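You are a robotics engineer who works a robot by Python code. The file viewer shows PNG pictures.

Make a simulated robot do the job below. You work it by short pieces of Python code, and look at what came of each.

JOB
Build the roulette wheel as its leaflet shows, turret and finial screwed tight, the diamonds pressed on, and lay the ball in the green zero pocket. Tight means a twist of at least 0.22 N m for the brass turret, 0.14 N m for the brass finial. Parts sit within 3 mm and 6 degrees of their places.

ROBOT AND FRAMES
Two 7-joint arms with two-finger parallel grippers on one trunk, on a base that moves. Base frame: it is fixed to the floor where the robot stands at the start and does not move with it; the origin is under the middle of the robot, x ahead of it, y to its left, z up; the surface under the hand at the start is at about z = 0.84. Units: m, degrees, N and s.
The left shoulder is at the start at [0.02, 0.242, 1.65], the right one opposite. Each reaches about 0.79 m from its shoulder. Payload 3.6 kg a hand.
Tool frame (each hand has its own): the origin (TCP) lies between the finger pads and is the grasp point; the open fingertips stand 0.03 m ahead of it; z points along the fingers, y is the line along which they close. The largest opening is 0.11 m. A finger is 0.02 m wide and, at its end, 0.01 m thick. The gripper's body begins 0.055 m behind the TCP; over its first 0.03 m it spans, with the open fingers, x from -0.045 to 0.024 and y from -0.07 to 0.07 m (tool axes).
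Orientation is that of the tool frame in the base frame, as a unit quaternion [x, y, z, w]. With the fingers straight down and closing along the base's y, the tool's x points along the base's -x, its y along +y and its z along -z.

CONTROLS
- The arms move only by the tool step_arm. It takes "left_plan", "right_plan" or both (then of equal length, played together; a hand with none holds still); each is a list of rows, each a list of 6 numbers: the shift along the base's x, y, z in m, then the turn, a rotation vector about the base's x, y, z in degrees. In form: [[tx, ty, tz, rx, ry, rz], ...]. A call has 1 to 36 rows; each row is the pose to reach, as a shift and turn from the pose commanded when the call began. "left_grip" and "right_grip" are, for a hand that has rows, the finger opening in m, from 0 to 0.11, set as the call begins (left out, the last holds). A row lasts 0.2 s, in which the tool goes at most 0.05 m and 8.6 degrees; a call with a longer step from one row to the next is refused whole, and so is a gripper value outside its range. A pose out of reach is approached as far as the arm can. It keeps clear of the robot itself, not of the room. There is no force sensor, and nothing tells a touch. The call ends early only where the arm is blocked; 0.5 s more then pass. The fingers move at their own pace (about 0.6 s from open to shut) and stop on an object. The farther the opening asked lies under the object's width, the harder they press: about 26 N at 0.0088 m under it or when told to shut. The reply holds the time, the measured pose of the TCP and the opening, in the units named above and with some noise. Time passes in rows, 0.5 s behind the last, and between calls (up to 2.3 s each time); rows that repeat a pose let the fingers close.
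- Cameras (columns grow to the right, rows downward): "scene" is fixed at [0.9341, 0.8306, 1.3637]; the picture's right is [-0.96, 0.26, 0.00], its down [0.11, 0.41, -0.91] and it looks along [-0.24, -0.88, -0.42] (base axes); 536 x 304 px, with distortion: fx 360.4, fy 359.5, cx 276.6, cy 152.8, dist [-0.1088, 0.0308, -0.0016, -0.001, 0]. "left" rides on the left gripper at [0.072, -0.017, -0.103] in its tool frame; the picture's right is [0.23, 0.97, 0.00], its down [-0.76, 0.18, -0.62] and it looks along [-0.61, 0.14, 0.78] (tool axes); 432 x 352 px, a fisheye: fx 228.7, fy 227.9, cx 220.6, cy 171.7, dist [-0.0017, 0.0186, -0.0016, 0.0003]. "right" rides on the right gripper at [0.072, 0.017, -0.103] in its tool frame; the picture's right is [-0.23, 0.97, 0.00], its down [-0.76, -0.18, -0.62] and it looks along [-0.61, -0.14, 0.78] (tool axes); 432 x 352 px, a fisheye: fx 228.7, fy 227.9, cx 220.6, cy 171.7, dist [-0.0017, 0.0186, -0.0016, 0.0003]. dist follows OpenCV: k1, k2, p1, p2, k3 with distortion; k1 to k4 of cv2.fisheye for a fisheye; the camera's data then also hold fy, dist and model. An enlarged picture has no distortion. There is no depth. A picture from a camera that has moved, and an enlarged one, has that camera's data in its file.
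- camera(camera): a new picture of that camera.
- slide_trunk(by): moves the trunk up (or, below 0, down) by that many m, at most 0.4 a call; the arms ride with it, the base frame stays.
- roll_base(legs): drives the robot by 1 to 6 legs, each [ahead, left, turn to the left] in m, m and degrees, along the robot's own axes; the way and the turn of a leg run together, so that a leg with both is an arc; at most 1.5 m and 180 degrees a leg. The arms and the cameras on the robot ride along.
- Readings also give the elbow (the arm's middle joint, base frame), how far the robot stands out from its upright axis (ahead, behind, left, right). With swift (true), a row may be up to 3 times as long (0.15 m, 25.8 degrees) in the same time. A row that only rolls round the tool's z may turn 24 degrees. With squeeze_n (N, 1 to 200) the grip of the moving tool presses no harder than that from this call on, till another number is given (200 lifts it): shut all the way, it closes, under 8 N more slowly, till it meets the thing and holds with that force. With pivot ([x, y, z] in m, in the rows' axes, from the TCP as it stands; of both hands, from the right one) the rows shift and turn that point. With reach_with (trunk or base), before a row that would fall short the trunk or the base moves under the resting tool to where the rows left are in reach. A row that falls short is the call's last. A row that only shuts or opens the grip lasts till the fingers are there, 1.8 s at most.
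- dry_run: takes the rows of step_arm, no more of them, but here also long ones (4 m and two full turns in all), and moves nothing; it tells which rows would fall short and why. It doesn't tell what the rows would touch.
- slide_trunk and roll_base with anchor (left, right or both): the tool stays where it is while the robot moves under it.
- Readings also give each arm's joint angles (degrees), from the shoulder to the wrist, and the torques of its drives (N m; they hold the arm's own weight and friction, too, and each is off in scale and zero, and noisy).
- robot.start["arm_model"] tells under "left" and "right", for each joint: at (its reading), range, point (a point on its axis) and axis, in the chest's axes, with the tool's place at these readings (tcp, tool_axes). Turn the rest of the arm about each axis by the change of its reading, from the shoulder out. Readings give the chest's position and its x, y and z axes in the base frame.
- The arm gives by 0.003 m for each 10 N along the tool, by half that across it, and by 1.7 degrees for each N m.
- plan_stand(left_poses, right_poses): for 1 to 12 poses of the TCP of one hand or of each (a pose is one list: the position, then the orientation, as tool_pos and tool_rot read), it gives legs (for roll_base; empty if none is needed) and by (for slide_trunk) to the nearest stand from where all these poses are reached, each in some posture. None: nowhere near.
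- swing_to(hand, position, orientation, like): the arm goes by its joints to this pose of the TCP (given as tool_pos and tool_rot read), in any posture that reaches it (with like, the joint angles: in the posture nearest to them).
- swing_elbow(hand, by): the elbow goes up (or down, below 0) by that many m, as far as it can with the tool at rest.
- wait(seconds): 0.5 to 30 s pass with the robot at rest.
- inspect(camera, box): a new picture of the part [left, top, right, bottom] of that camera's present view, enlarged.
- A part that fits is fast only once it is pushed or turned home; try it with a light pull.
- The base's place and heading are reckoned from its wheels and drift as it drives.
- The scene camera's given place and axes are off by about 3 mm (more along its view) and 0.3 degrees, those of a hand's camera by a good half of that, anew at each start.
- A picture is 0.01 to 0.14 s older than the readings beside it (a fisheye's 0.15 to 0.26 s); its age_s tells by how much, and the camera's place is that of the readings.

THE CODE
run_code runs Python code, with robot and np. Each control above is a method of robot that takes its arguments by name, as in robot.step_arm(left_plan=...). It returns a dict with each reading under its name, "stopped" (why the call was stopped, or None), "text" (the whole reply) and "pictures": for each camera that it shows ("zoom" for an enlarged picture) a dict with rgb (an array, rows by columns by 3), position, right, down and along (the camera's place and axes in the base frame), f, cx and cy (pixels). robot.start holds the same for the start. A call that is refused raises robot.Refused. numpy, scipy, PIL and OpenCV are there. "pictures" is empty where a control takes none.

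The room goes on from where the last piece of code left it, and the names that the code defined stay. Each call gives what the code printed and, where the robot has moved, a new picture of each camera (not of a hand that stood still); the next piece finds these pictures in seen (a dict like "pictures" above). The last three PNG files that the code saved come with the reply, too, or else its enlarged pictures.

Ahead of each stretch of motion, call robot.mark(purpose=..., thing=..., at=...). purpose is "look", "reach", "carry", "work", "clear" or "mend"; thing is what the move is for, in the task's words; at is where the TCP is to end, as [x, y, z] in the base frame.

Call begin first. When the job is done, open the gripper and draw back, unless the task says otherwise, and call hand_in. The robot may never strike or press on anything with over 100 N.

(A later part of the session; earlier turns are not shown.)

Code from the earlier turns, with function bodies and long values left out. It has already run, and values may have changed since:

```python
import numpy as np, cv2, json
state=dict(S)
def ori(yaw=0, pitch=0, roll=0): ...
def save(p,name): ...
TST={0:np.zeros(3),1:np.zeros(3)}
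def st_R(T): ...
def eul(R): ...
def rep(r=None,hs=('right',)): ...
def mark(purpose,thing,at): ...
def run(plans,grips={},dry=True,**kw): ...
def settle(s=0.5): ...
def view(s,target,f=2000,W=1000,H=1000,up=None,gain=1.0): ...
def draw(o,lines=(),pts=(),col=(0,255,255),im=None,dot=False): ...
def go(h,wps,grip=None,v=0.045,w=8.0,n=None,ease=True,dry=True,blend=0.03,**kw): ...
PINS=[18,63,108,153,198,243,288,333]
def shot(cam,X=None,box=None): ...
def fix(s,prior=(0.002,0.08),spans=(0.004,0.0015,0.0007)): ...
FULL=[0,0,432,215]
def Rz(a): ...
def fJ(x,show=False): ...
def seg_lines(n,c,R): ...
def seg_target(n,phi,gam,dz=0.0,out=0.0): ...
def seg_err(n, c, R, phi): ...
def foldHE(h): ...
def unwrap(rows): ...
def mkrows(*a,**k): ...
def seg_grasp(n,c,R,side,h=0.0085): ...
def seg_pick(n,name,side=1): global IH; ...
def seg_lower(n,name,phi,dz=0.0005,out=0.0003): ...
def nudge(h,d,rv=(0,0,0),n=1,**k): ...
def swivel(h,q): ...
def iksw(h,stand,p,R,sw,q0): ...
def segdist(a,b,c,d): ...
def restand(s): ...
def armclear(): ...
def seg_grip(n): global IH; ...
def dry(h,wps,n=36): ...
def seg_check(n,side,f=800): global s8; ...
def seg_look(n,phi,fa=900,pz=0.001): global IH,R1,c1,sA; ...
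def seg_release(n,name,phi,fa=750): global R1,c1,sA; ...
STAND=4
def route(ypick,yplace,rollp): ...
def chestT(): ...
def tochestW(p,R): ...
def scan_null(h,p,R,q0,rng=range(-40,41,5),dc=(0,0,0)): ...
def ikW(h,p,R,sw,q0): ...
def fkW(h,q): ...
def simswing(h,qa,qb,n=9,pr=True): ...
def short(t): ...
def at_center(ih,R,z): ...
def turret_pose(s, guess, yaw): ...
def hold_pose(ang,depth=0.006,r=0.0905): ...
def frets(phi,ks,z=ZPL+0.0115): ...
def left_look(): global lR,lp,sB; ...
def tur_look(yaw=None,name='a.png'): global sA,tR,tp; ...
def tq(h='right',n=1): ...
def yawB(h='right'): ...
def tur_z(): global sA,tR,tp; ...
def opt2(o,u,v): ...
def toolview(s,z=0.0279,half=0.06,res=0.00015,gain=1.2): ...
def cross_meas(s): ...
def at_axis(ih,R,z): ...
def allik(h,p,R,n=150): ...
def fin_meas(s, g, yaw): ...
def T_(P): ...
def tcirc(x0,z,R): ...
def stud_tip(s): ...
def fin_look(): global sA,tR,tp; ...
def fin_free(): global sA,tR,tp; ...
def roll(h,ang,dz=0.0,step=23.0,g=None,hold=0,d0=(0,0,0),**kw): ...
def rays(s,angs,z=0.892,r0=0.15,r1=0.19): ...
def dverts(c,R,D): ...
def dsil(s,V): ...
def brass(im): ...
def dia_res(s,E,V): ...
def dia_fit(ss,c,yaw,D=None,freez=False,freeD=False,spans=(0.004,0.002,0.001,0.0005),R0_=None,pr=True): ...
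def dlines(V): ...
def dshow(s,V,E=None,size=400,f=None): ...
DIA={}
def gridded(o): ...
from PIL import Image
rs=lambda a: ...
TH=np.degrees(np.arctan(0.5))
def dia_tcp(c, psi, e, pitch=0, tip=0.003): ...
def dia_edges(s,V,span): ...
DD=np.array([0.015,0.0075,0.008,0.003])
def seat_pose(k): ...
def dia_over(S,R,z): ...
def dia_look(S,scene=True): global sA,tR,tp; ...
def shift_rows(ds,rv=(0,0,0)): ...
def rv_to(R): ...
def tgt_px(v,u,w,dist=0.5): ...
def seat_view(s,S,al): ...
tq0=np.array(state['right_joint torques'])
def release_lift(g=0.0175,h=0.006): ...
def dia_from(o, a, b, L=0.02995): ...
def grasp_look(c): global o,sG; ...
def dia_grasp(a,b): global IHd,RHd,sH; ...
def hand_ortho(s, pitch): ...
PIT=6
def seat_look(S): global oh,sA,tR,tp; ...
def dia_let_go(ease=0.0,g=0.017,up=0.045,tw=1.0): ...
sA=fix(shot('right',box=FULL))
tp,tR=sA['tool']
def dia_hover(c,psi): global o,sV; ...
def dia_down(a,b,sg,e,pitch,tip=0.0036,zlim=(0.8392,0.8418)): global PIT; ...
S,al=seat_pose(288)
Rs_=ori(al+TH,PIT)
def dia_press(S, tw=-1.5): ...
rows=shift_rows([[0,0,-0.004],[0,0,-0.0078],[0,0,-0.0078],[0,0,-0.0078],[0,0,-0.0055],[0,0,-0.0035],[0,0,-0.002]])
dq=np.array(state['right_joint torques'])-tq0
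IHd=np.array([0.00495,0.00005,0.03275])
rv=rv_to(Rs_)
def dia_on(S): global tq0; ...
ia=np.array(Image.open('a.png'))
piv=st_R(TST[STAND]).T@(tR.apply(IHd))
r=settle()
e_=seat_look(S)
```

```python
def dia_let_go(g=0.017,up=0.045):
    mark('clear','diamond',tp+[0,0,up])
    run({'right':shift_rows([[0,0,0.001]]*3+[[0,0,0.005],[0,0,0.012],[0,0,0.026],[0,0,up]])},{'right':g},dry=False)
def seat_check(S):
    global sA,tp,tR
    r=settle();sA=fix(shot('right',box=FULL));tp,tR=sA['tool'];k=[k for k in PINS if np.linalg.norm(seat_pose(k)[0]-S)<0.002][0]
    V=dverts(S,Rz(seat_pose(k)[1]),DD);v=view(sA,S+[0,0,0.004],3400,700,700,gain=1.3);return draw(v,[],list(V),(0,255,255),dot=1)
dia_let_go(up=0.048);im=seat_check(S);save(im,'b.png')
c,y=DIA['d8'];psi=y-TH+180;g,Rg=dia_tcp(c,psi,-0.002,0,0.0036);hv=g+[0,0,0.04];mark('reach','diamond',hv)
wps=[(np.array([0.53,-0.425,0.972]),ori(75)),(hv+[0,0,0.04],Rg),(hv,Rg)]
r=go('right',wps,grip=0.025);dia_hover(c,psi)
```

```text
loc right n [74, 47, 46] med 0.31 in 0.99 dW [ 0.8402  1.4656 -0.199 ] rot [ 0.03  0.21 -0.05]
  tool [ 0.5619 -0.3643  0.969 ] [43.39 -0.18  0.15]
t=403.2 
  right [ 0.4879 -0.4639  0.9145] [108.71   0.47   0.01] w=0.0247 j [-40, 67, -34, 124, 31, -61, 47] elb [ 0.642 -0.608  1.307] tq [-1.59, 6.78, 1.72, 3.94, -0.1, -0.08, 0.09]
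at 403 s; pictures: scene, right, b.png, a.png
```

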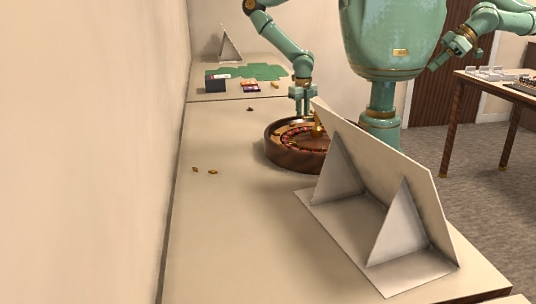

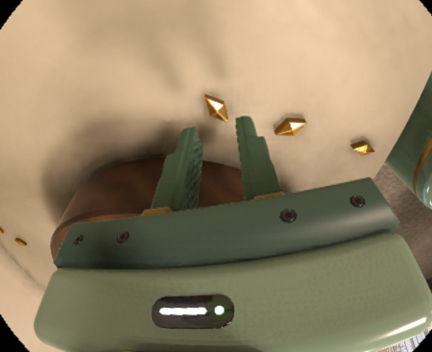

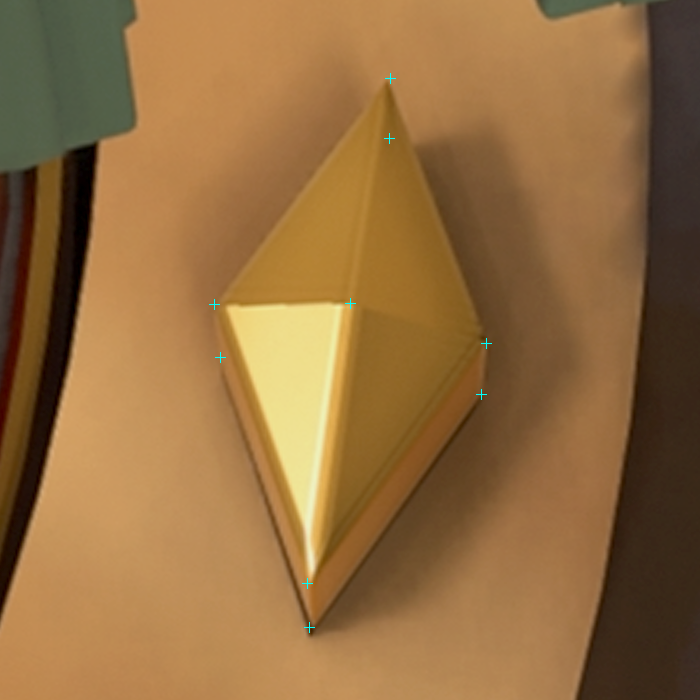

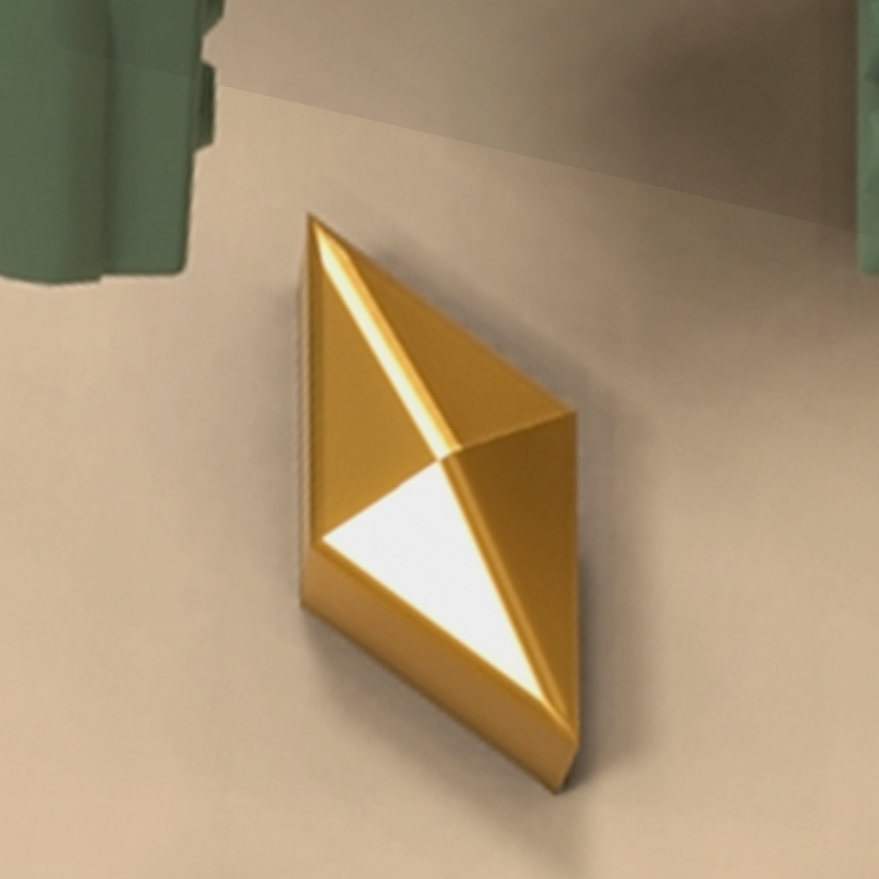

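```python
c,y=dia_down((309,212),(578,746),-1,-0.002,0)
```

```text
diamond [ 0.4895 -0.4654  0.8394] yaw 135.41
t=404.7 
  right [ 0.4887 -0.4621  0.8738] [108.74  -0.36  -0.11] w=0.0247 j [-34, 60, -37, 114, 32, -58, 41] elb [ 0.621 -0.614  1.272] tq [-1.48, 6.18, 1.6, 3.8, -0.12, -0.12, 0.09]
at 405 s; pictures: scene, right, a.png
```

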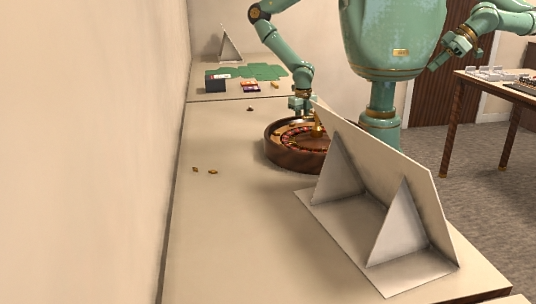

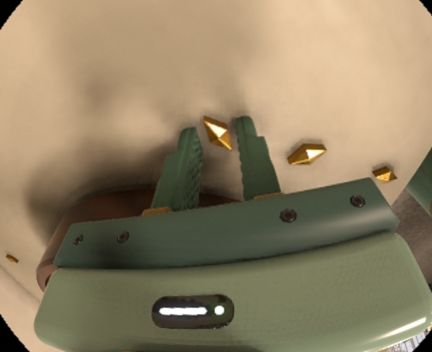

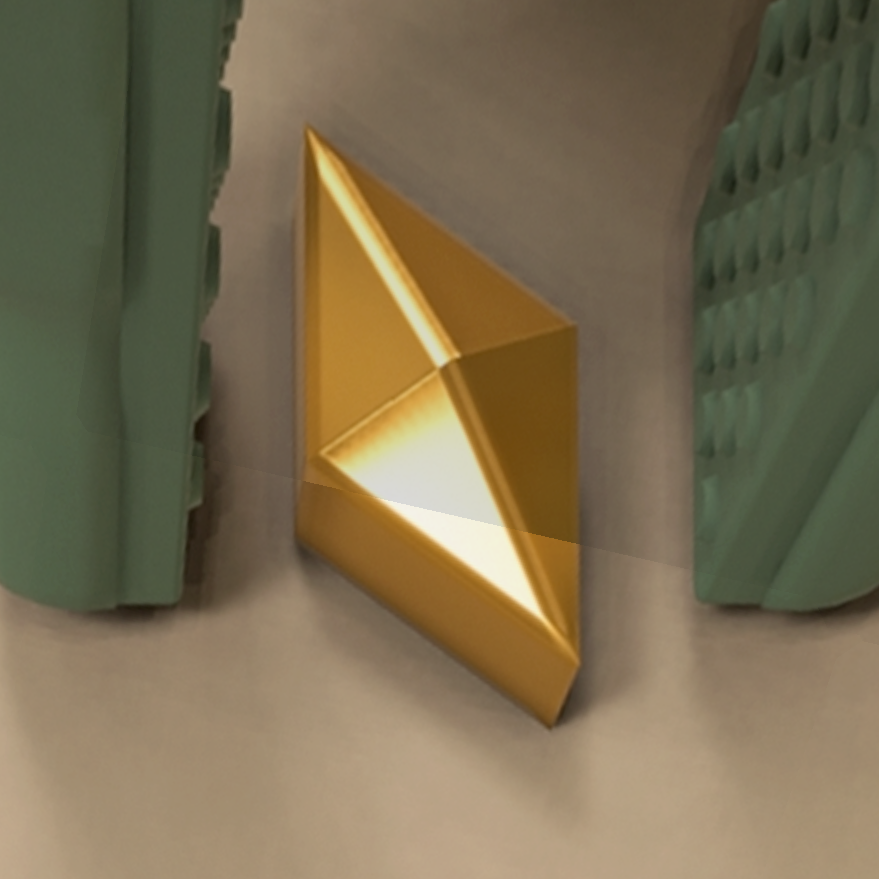

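```python
dia_from.__defaults__=(0.02993,)
c,y=dia_grasp((307,124),(580,663))
S,al=seat_pose(243);Rs_=ori(al-180-TH,PIT);gs=dia_over(S,Rs_,0);print(gs,eul(Rs_))
p,R=sG['tool'];mark('carry','diamond',gs)
wps=[(p+[0,0,0.085],ori(95)),(np.array([0.465,-0.40,0.974]),ori(55)),(gs+[0,0,0.045],Rs_),(gs+[0,0,0.016],Rs_)]
r=go('right',[(p+[0,0,0.015],R)]+wps,v=0.04,blend=0.012);r=settle();rep(r);e_=seat_look(S)
```

```text
diamond [ 0.489  -0.4638  0.8406] yaw 135.60
  in hand before closing [ 1.53  0.35 33.17] tips over the table 3.4
  w 0.0128
[ 0.4511 -0.3605  0.9252] [36.7 -0.   0. ]
t=408.7 
  right [ 0.4505 -0.3619  0.941 ] [36.87  0.18  0.03] w=0.0128 j [-29, 45, -22, 127, 51, -94, 110] elb [ 0.576 -0.612  1.213] tq [0.25, 5.4, 2.48, 5.0, -0.09, -0.07, 0.08]
loc right n [48, 57, 34] med 0.38 in 0.94 dW [-0.2684  0.6246  0.5791] rot [0.06 0.03 0.06]
  tool [ 0.4501 -0.3611  0.9416] [36.93  0.18  0.1 ]
  underside off the seat (mm) [-0.99 -0.49 16.36]
at 409 s; pictures: scene, right, a.png
```

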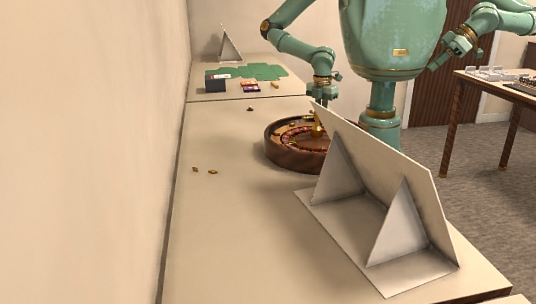

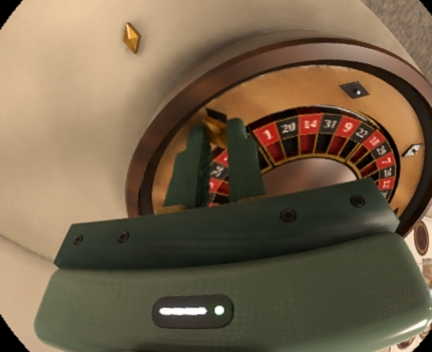

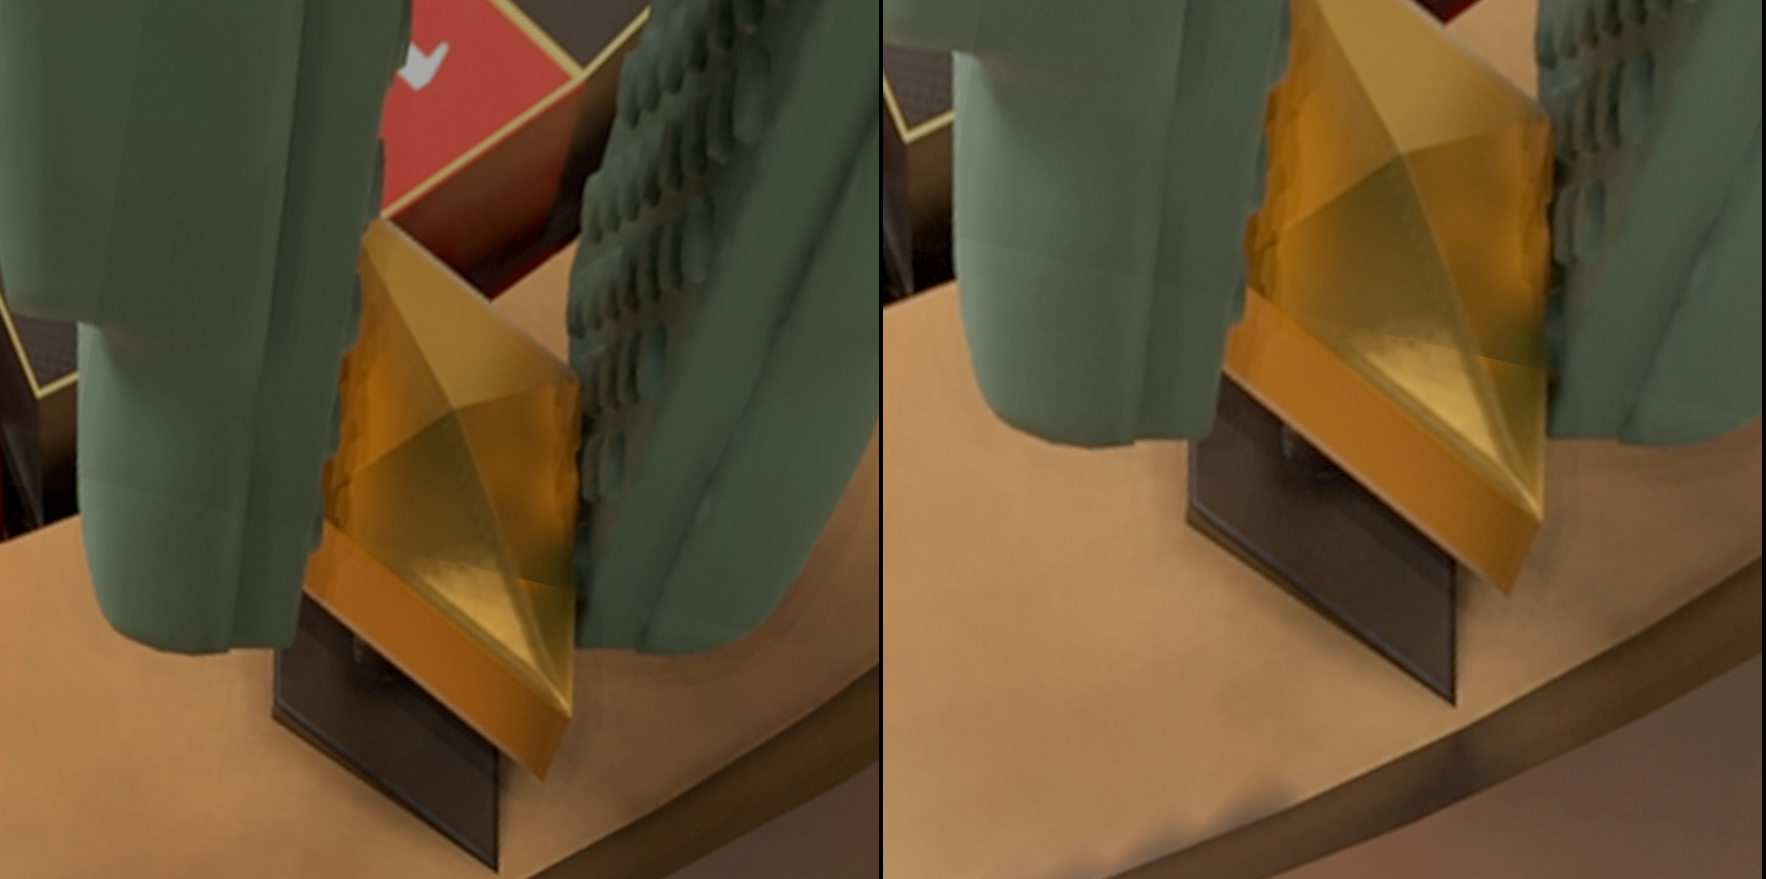

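```python
def dia_press(S,tw=-1.5):
    # the command stands 0.6 mm over the seat
    rows=shift_rows([[0,0,-0.0035],[0,0,-0.0073],[0,0,-0.0073],[0,0,-0.0055],[0,0,-0.004]])
    piv=st_R(TST[STAND]).T@(tR.apply(IHd));rows.append(rows[-1][:3]+[0,0,float(tw)])
    run({'right':rows},dry=False,pivot=[float(x) for x in piv]);dq=np.array(state['right_joint torques'])-tq0;print('  dtq',dq.round(2),'twist resisted with %.2f N m'%dq[6]);return dq[6]
IHd=IHd+[0.00035,0,0];Rs_=ori(eul(Rs_)[0]+0.6,PIT)
e_=dia_on(S)
if e_[2]<0.0016: k=dia_press(S);r=settle();rep(r);e_=seat_look(S)
```

```text
dtq [-0.61  0.07 -0.22 -0.08  0.07 -0.06 -0.01]
loc right n [56, 43, 36] med 0.47 in 0.96 dW [0.3646 0.6076 0.0071] rot [-0.04  0.02  0.02]
  tool [ 0.4514 -0.3605  0.9249] [37.26  0.2   0.06]
  underside off the seat (mm) [ 0.08 -0.07 -0.28]
  dtq [-1.01  0.1  -0.07 -1.99 -0.11 -0.07  0.18] twist resisted with 0.18 N m
t=412.8 
  right [ 0.4508 -0.3607  0.9232] [36.22 -0.33  0.14] w=0.0128 j [-28, 44, -23, 123, 50, -91, 108] elb [ 0.568 -0.609  1.208] tq [-0.5, 5.26, 2.43, 2.98, -0.37, -0.2, 0.23]
loc right n [59, 45, 36] med 0.49 in 0.95 dW [ 1.1531  1.0053 -0.2443] rot [ 0.07 -0.02 -0.03]
  tool [ 0.4517 -0.3601  0.923 ] [36.18 -0.23  0.21]
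  underside off the seat (mm) [ 0.05  0.23 -2.2 ]
at 413 s; pictures: scene, right, a.png
```

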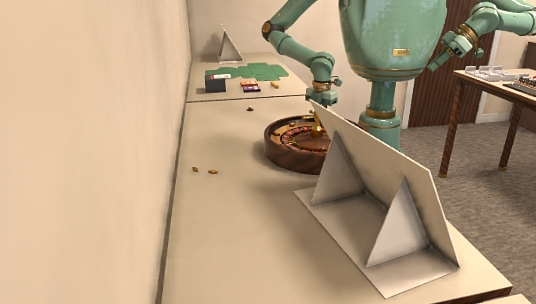

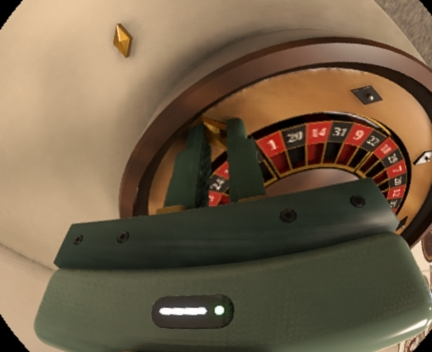

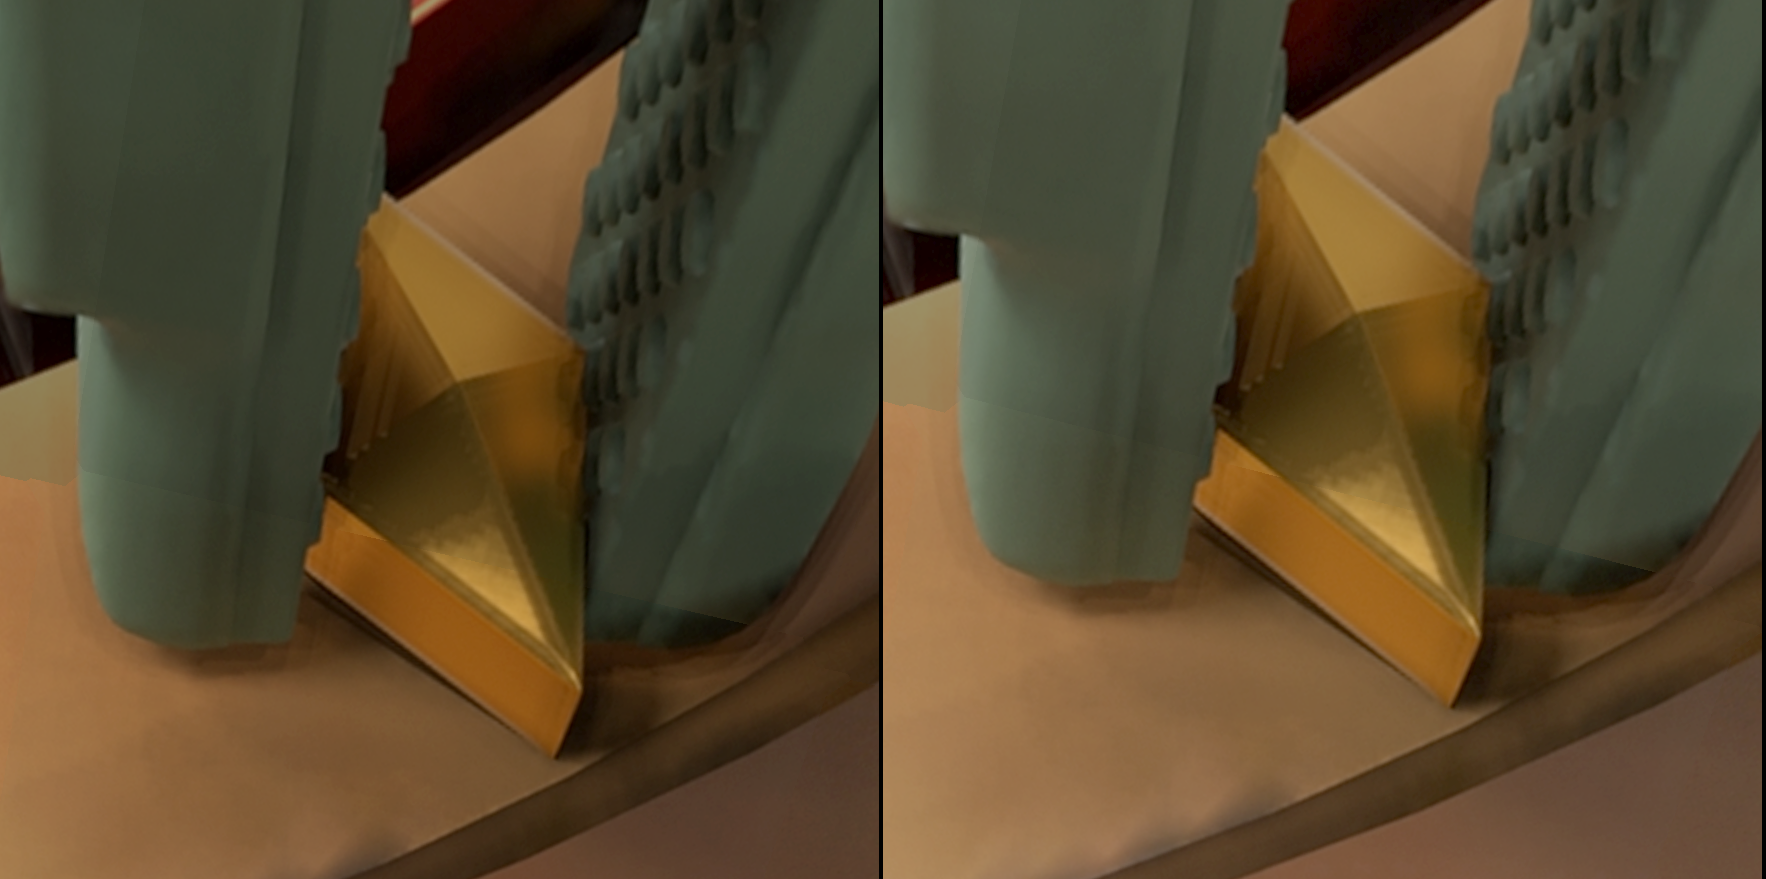

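```python
def dia_let_go(g=0.017,up=0.047,ease=0.0):
    mark('clear','diamond',tp+[0,0,up])
    run({'right':shift_rows([[0,0,ease]]*3+[[0,0,0.005],[0,0,0.012],[0,0,0.026],[0,0,up]])},{'right':g},dry=False)
dia_let_go(up=0.05);im=seat_check(S);save(im,'b.png')
for d,guess in (('d7',DIA['d7']),('d6',DIA['d6'])):
    try: c_,y_,_=dia_fit(sV,*guess,spans=(0.003,0.002,0.0008,0.0005));DIA[d]=(c_,y_)
    except Exception as e: print(e)
c,y=DIA['d7'];psi=y+TH;g,Rg=dia_tcp(c,psi,0.005,0,0.004);hv=g+[0,0,0.04];mark('reach','diamond',hv)
wps=[(np.array([0.432,-0.42,0.972]),ori(50)),(hv+[0,0,0.04],Rg),(hv,Rg)]
r=go('right',wps,grip=0.025);dia_hover(c,psi)
```

```text
loc right n [68, 70, 32] med 0.31 in 0.95 dW [-0.9248  0.9941  1.2418] rot [0.02 0.03 0.03]
  tool [ 0.4515 -0.3609  0.9704] [35.64  0.09 -0.17]
  dia [ 0.425  -0.4567  0.841 ] yaw 30.97 D [15.   7.5  8.   3. ] n 100 med 0.75
  dia [ 0.3386 -0.4455  0.841 ] yaw 1.36 D [15.   7.5  8.   3. ] n 102 med 1.45
t=417.5 
  right [ 0.4222 -0.4602  0.9151] [57.84 -0.01  0.22] w=0.0247 j [-43, 50, -30, 127, 30, -76, 94] elb [ 0.582 -0.654  1.252] tq [-3.23, 4.94, 1.05, 4.83, -0.08, -0.09, 0.08]
at 418 s; pictures: scene, right, b.png, a.png
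```

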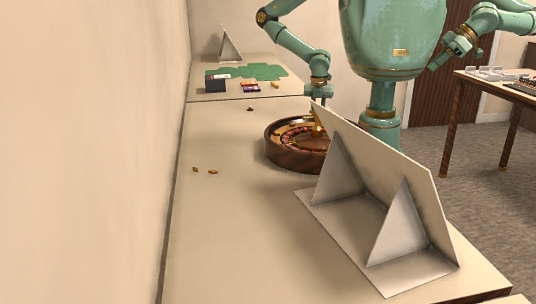

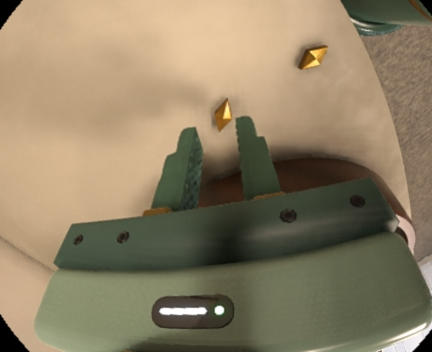

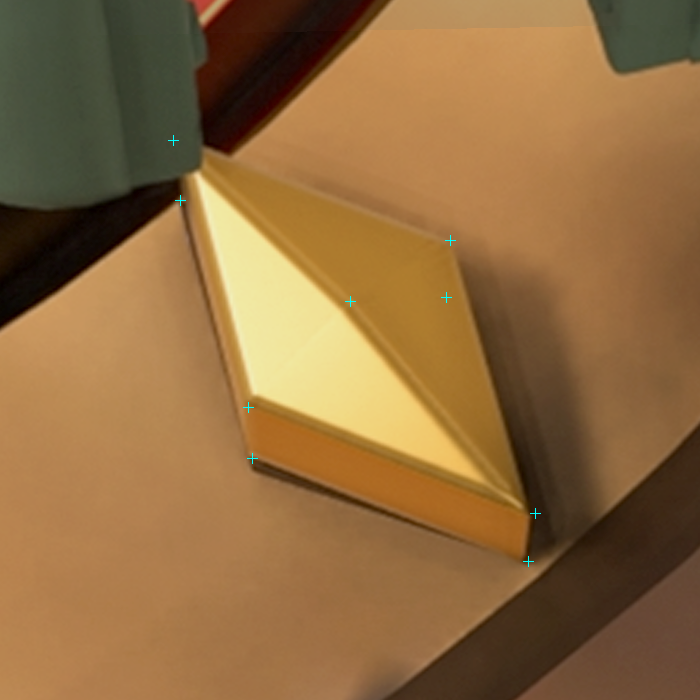

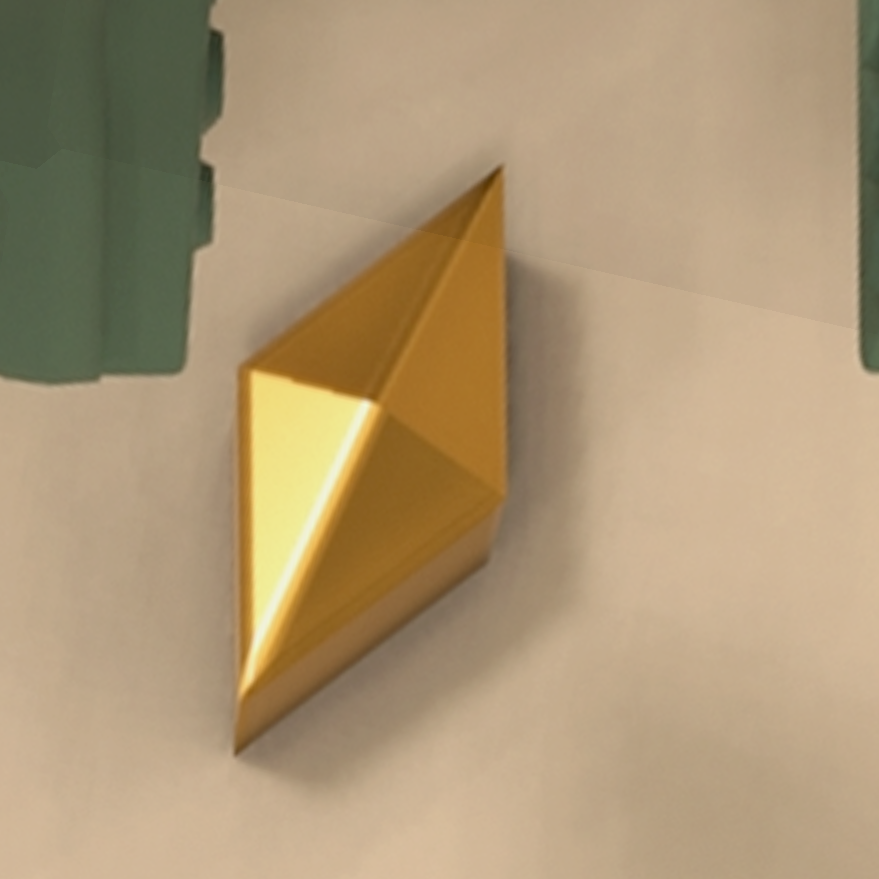

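```python
c,y=dia_down((503,163),(240,698),+1,0.005,0,tip=0.0042,zlim=(0.8398,0.8418))
```

```text
diamond [ 0.4226 -0.4542  0.8393] yaw 31.36
  kept to [ 0.4225 -0.4544  0.8398]
t=419.2 
  right [ 0.4216 -0.4604  0.8746] [57.8  -0.16  0.14] w=0.0247 j [-38, 46, -33, 117, 27, -71, 90] elb [ 0.562 -0.645  1.234] tq [-3.38, 4.85, 0.96, 4.5, -0.11, -0.05, 0.07]
at 419 s; pictures: scene, right, a.png
```

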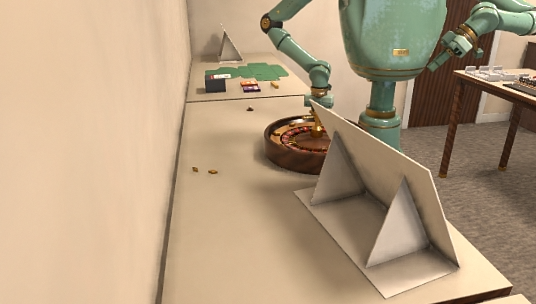

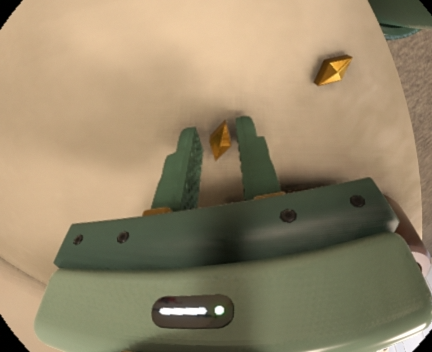

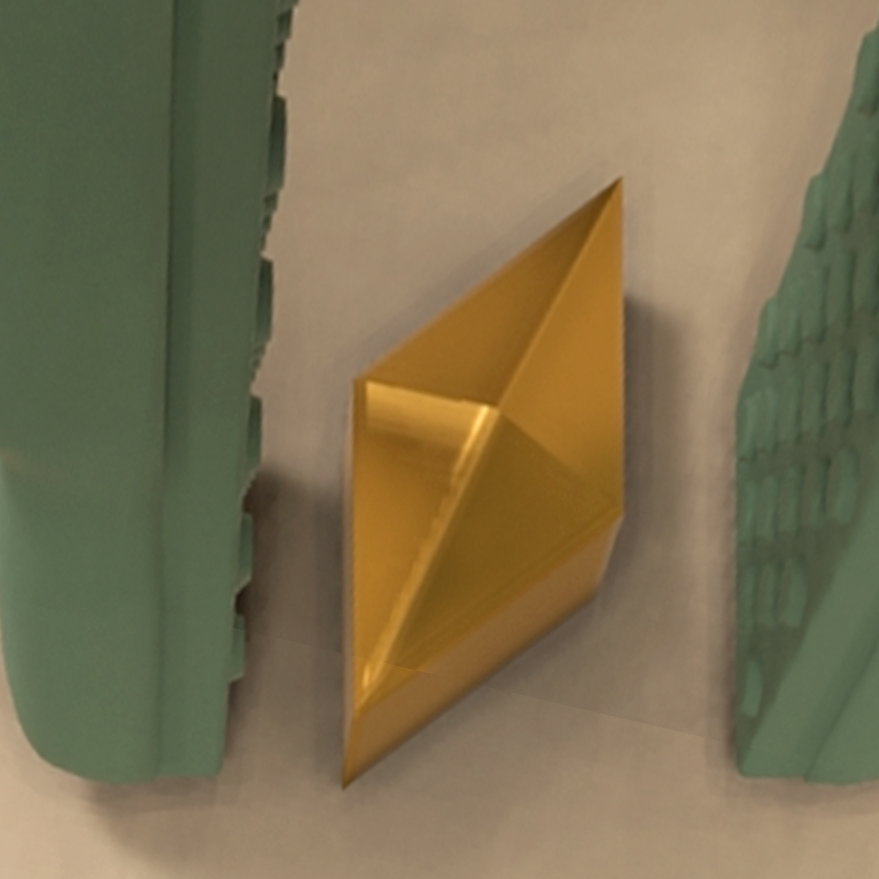

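```python
c,y=dia_grasp((623,175),(355,716))
S,al=seat_pose(198);Rs_=ori(al-180+TH,PIT);gs=dia_over(S,Rs_,0);print(gs,eul(Rs_))
p,R=sG['tool'];mark('carry','diamond',gs)
wps=[(p+[0,0,0.015],R),(p+[0,0,0.085],ori(70)),(np.array([0.405,-0.37,0.974]),ori(105)),(gs+[0,0,0.045],Rs_),(gs+[0,0,0.016],Rs_)]
r=go('right',wps,v=0.04,blend=0.012);r=settle();rep(r);e_=seat_look(S)
```

```text
diamond [ 0.4239 -0.4565  0.8409] yaw 31.45
  in hand before closing [-4.69  0.07 33.64] tips over the table 3.9
  w 0.0128
[ 0.3822 -0.2821  0.9257] [134.84  -0.     0.  ]
t=423.6 
  right [ 0.3816 -0.2809  0.9407] [134.43   0.17  -0.19] w=0.0128 j [1, 40, -49, 120, 58, -105, 32] elb [ 0.568 -0.502  1.173] tq [4.76, 3.23, 2.96, 5.16, -0.11, -0.09, 0.07]
loc right n [68, 29, 32] med 0.39 in 0.96 dW [-0.0156  0.3622  0.2377] rot [ 0.   -0.01  0.15]
  tool [ 0.3815 -0.2807  0.9409] [134.58   0.16  -0.2 ]
  underside off the seat (mm) [-0.75  1.58 15.23]
at 424 s; pictures: scene, right, a.png
```

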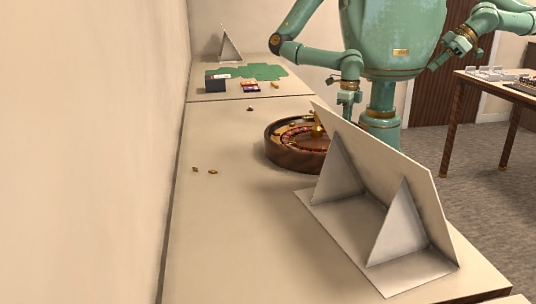

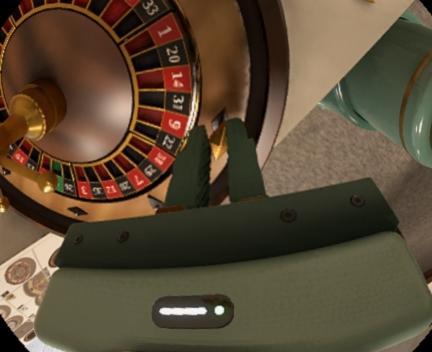

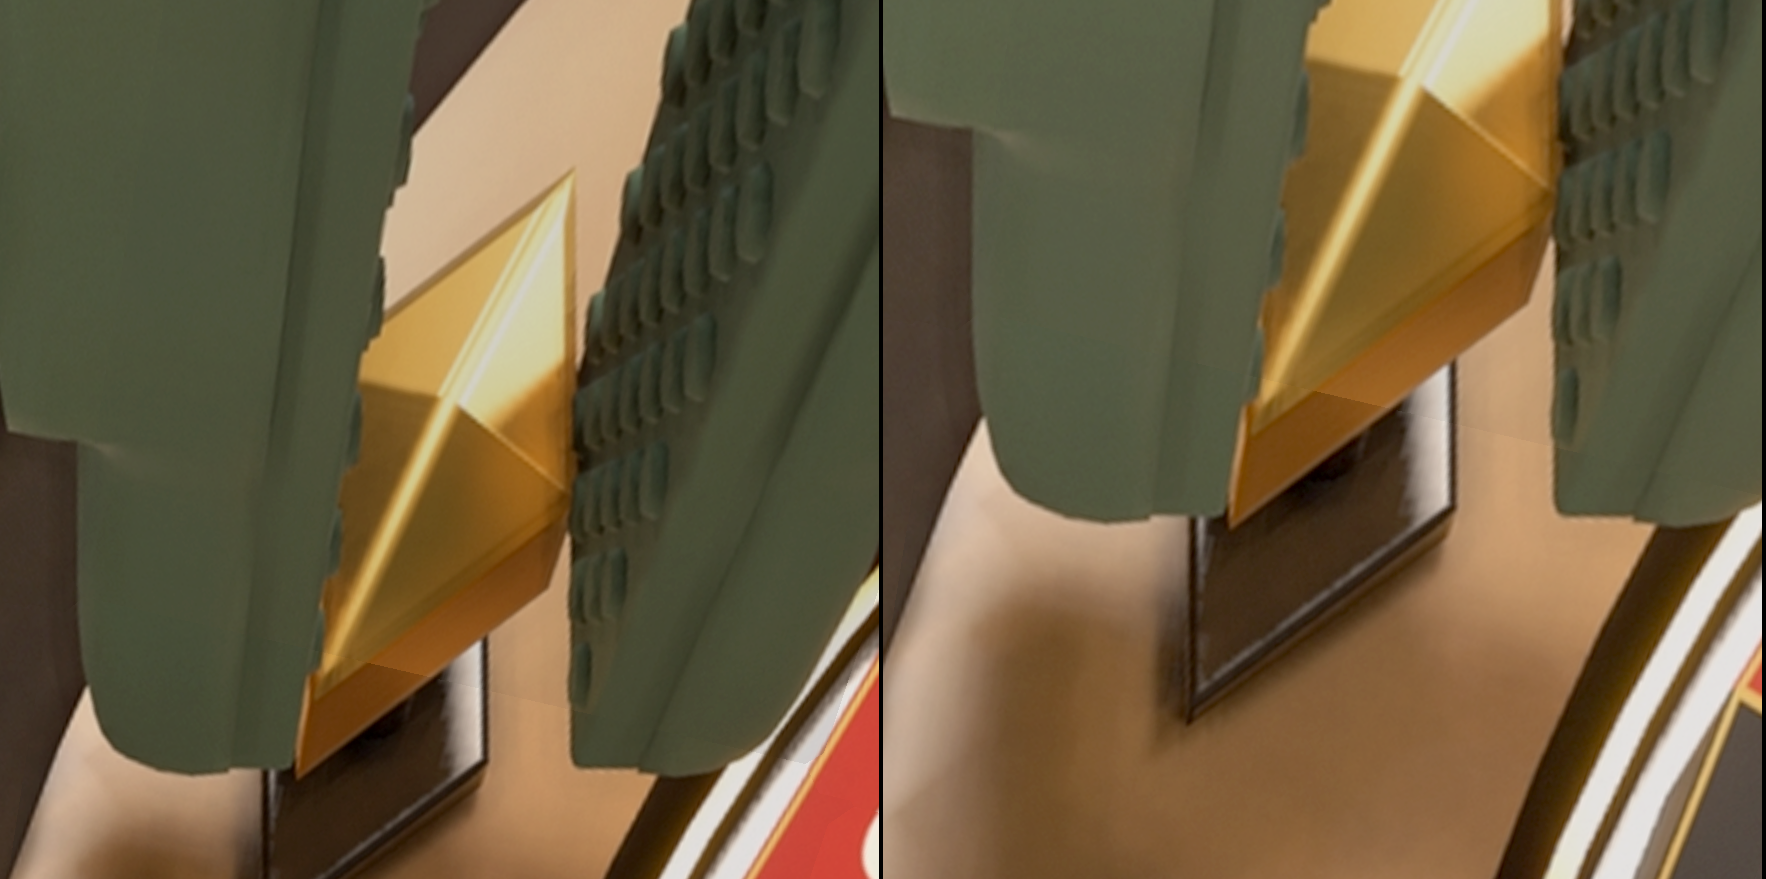

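```python
IHd=np.array([IHd[0]-0.0002,0.00005,IHd[2]])
e_=dia_on(S)
if e_[2]<0.0016: k=dia_press(S);r=settle();rep(r);e_=seat_look(S)
```

```text
dtq [-0.04  0.46  0.18 -0.02 -0.03  0.03  0.  ]
loc right n [72, 26, 13] med 0.37 in 0.95 dW [-0.4174  0.3917 -0.3283] rot [0.03 0.   0.03]
  tool [ 0.3821 -0.2823  0.927 ] [135.08   0.13  -0.16]
  underside off the seat (mm) [-0.15  0.2   1.31]
  dtq [-2.16 -0.64 -1.36 -1.45  0.37  0.69  0.16] twist resisted with 0.16 N m
t=427.4 
  right [ 0.3825 -0.2818  0.9259] [133.83   0.2   -0.51] w=0.0128 j [0, 40, -49, 117, 55, -102, 30] elb [ 0.567 -0.505  1.169] tq [2.73, 1.99, 1.51, 3.37, 0.2, 0.42, 0.24]
loc right n [65, 26, 10] med 0.42 in 0.98 dW [-0.4201 -0.2975 -0.6568] rot [-0.05  0.04  0.2 ]
  tool [ 0.3822 -0.2828  0.9255] [134.01   0.17  -0.43]
  underside off the seat (mm) [ 0.11 -0.1  -0.18]
at 427 s; pictures: scene, right, a.png
```

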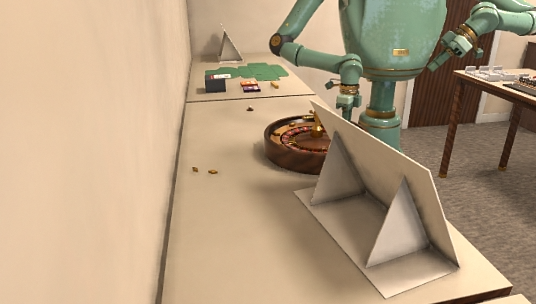

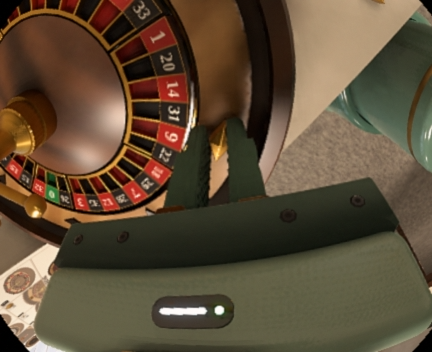

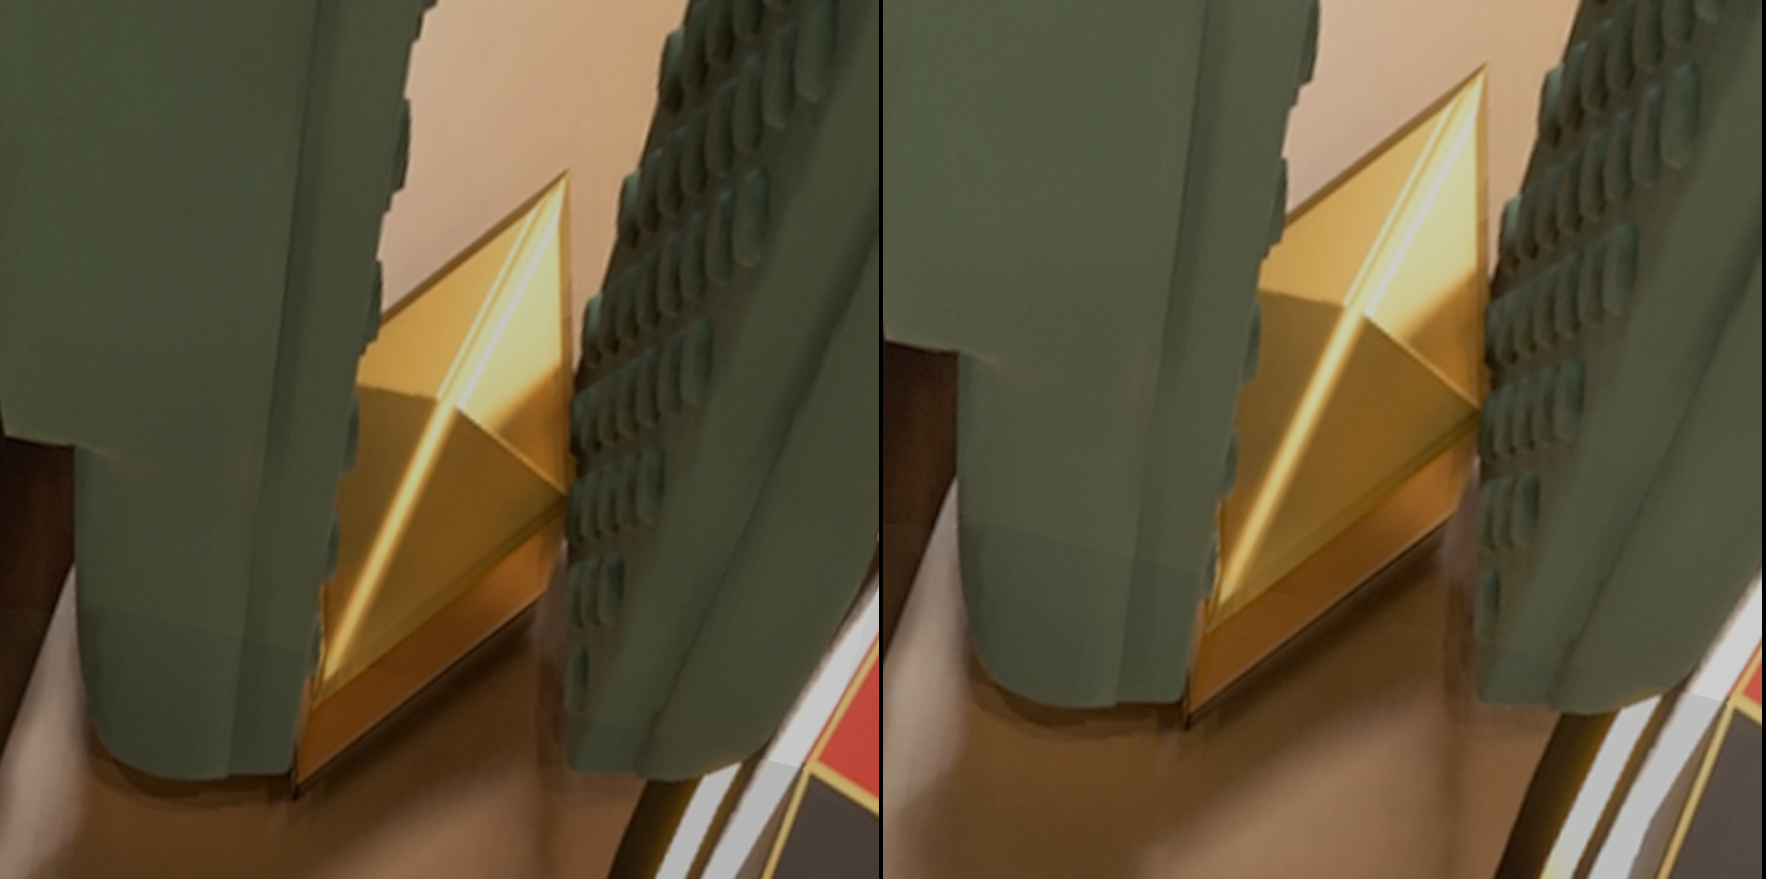

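```python
dia_let_go(up=0.05,ease=0.0006);im=seat_check(S);save(im,'b.png')
c_,y_,_=dia_fit(sV,*DIA['d6'],spans=(0.003,0.002,0.0008,0.0005));DIA['d6']=(c_,y_)
c,y=DIA['d6'];psi=y-TH+180;g,Rg=dia_tcp(c,psi,0.002,0,0.004);hv=g+[0,0,0.04];mark('reach','diamond',hv)
wps=[(np.array([0.36,-0.39,0.972]),ori(147)),(hv+[0,0,0.04],Rg),(hv,Rg)]
print(dry('right',wps+[(g,Rg)]))
r=go('right',wps,grip=0.025);dia_hover(c,psi)
```

```text
loc right n [143, 42, 26] med 0.24 in 0.95 dW [ 0.0784 -0.9236 -1.0129] rot [ 0.1  -0.01  0.03]
  tool [ 0.3816 -0.2822  0.9718] [133.35  -0.09  -0.1 ]
  dia [ 0.3357 -0.4436  0.841 ] yaw 1.54 D [15.   7.5  8.   3. ] n 113 med 1.71
every row is in reach
t=432.3 
  right [ 0.3381 -0.4452  0.9148] [154.98   0.17  -0.07] w=0.0246 j [-15, 48, -66, 126, 29, -92, 24] elb [ 0.578 -0.577  1.2  ] tq [-1.16, 4.28, 0.28, 5.48, -0.1, -0.09, 0.08]
at 432 s; pictures: scene, right, b.png, a.png
```

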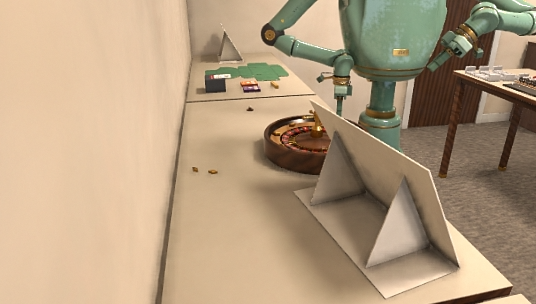

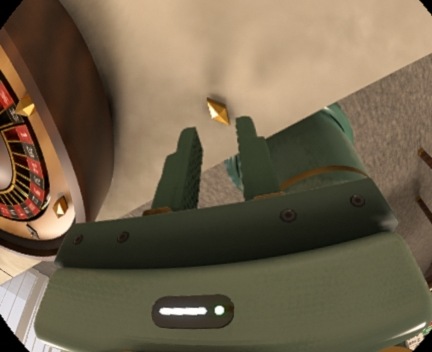

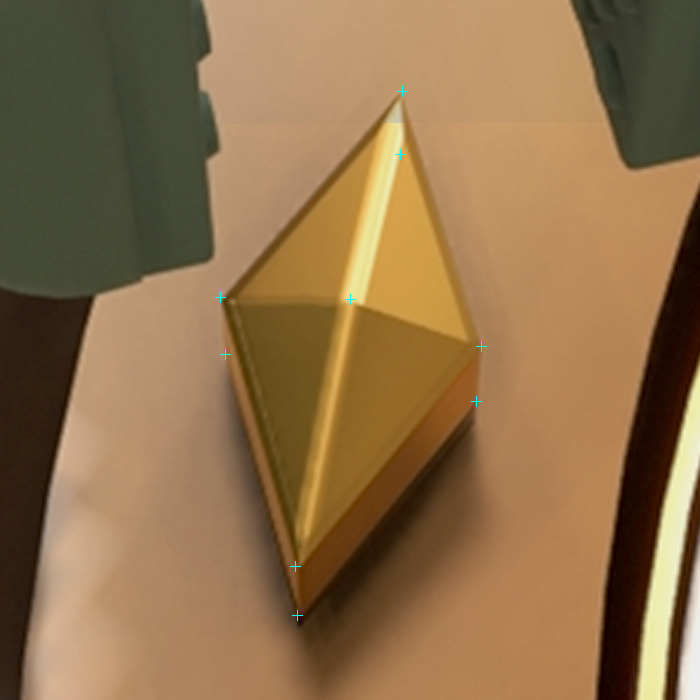

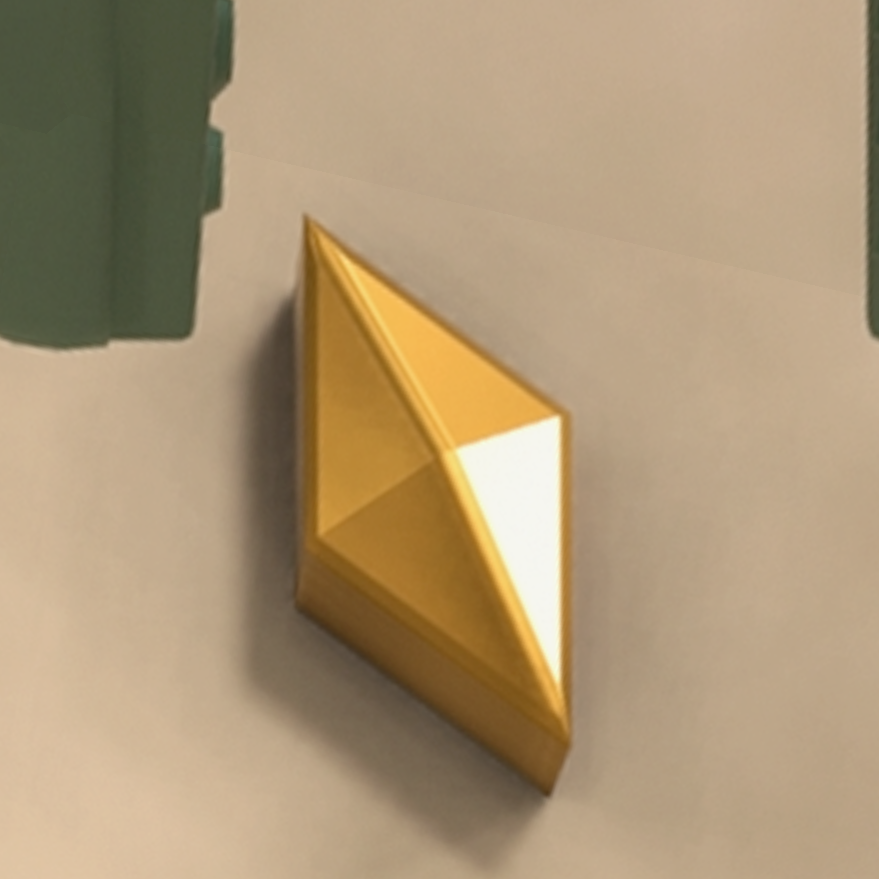

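```python
c,y=dia_down((305,212),(571,744),-1,0.002,0,tip=0.004,zlim=(0.8398,0.8418))
```

```text
diamond [ 0.337  -0.4442  0.8389] yaw -178.46
  kept to [ 0.3373 -0.4444  0.8398]
t=433.8 
  right [ 0.3402 -0.4451  0.8755] [154.98   0.23  -0.01] w=0.0246 j [-14, 45, -67, 117, 26, -83, 20] elb [ 0.568 -0.574  1.189] tq [-1.12, 4.05, 0.21, 5.17, -0.1, -0.08, 0.06]
at 434 s; pictures: scene, right, a.png
```

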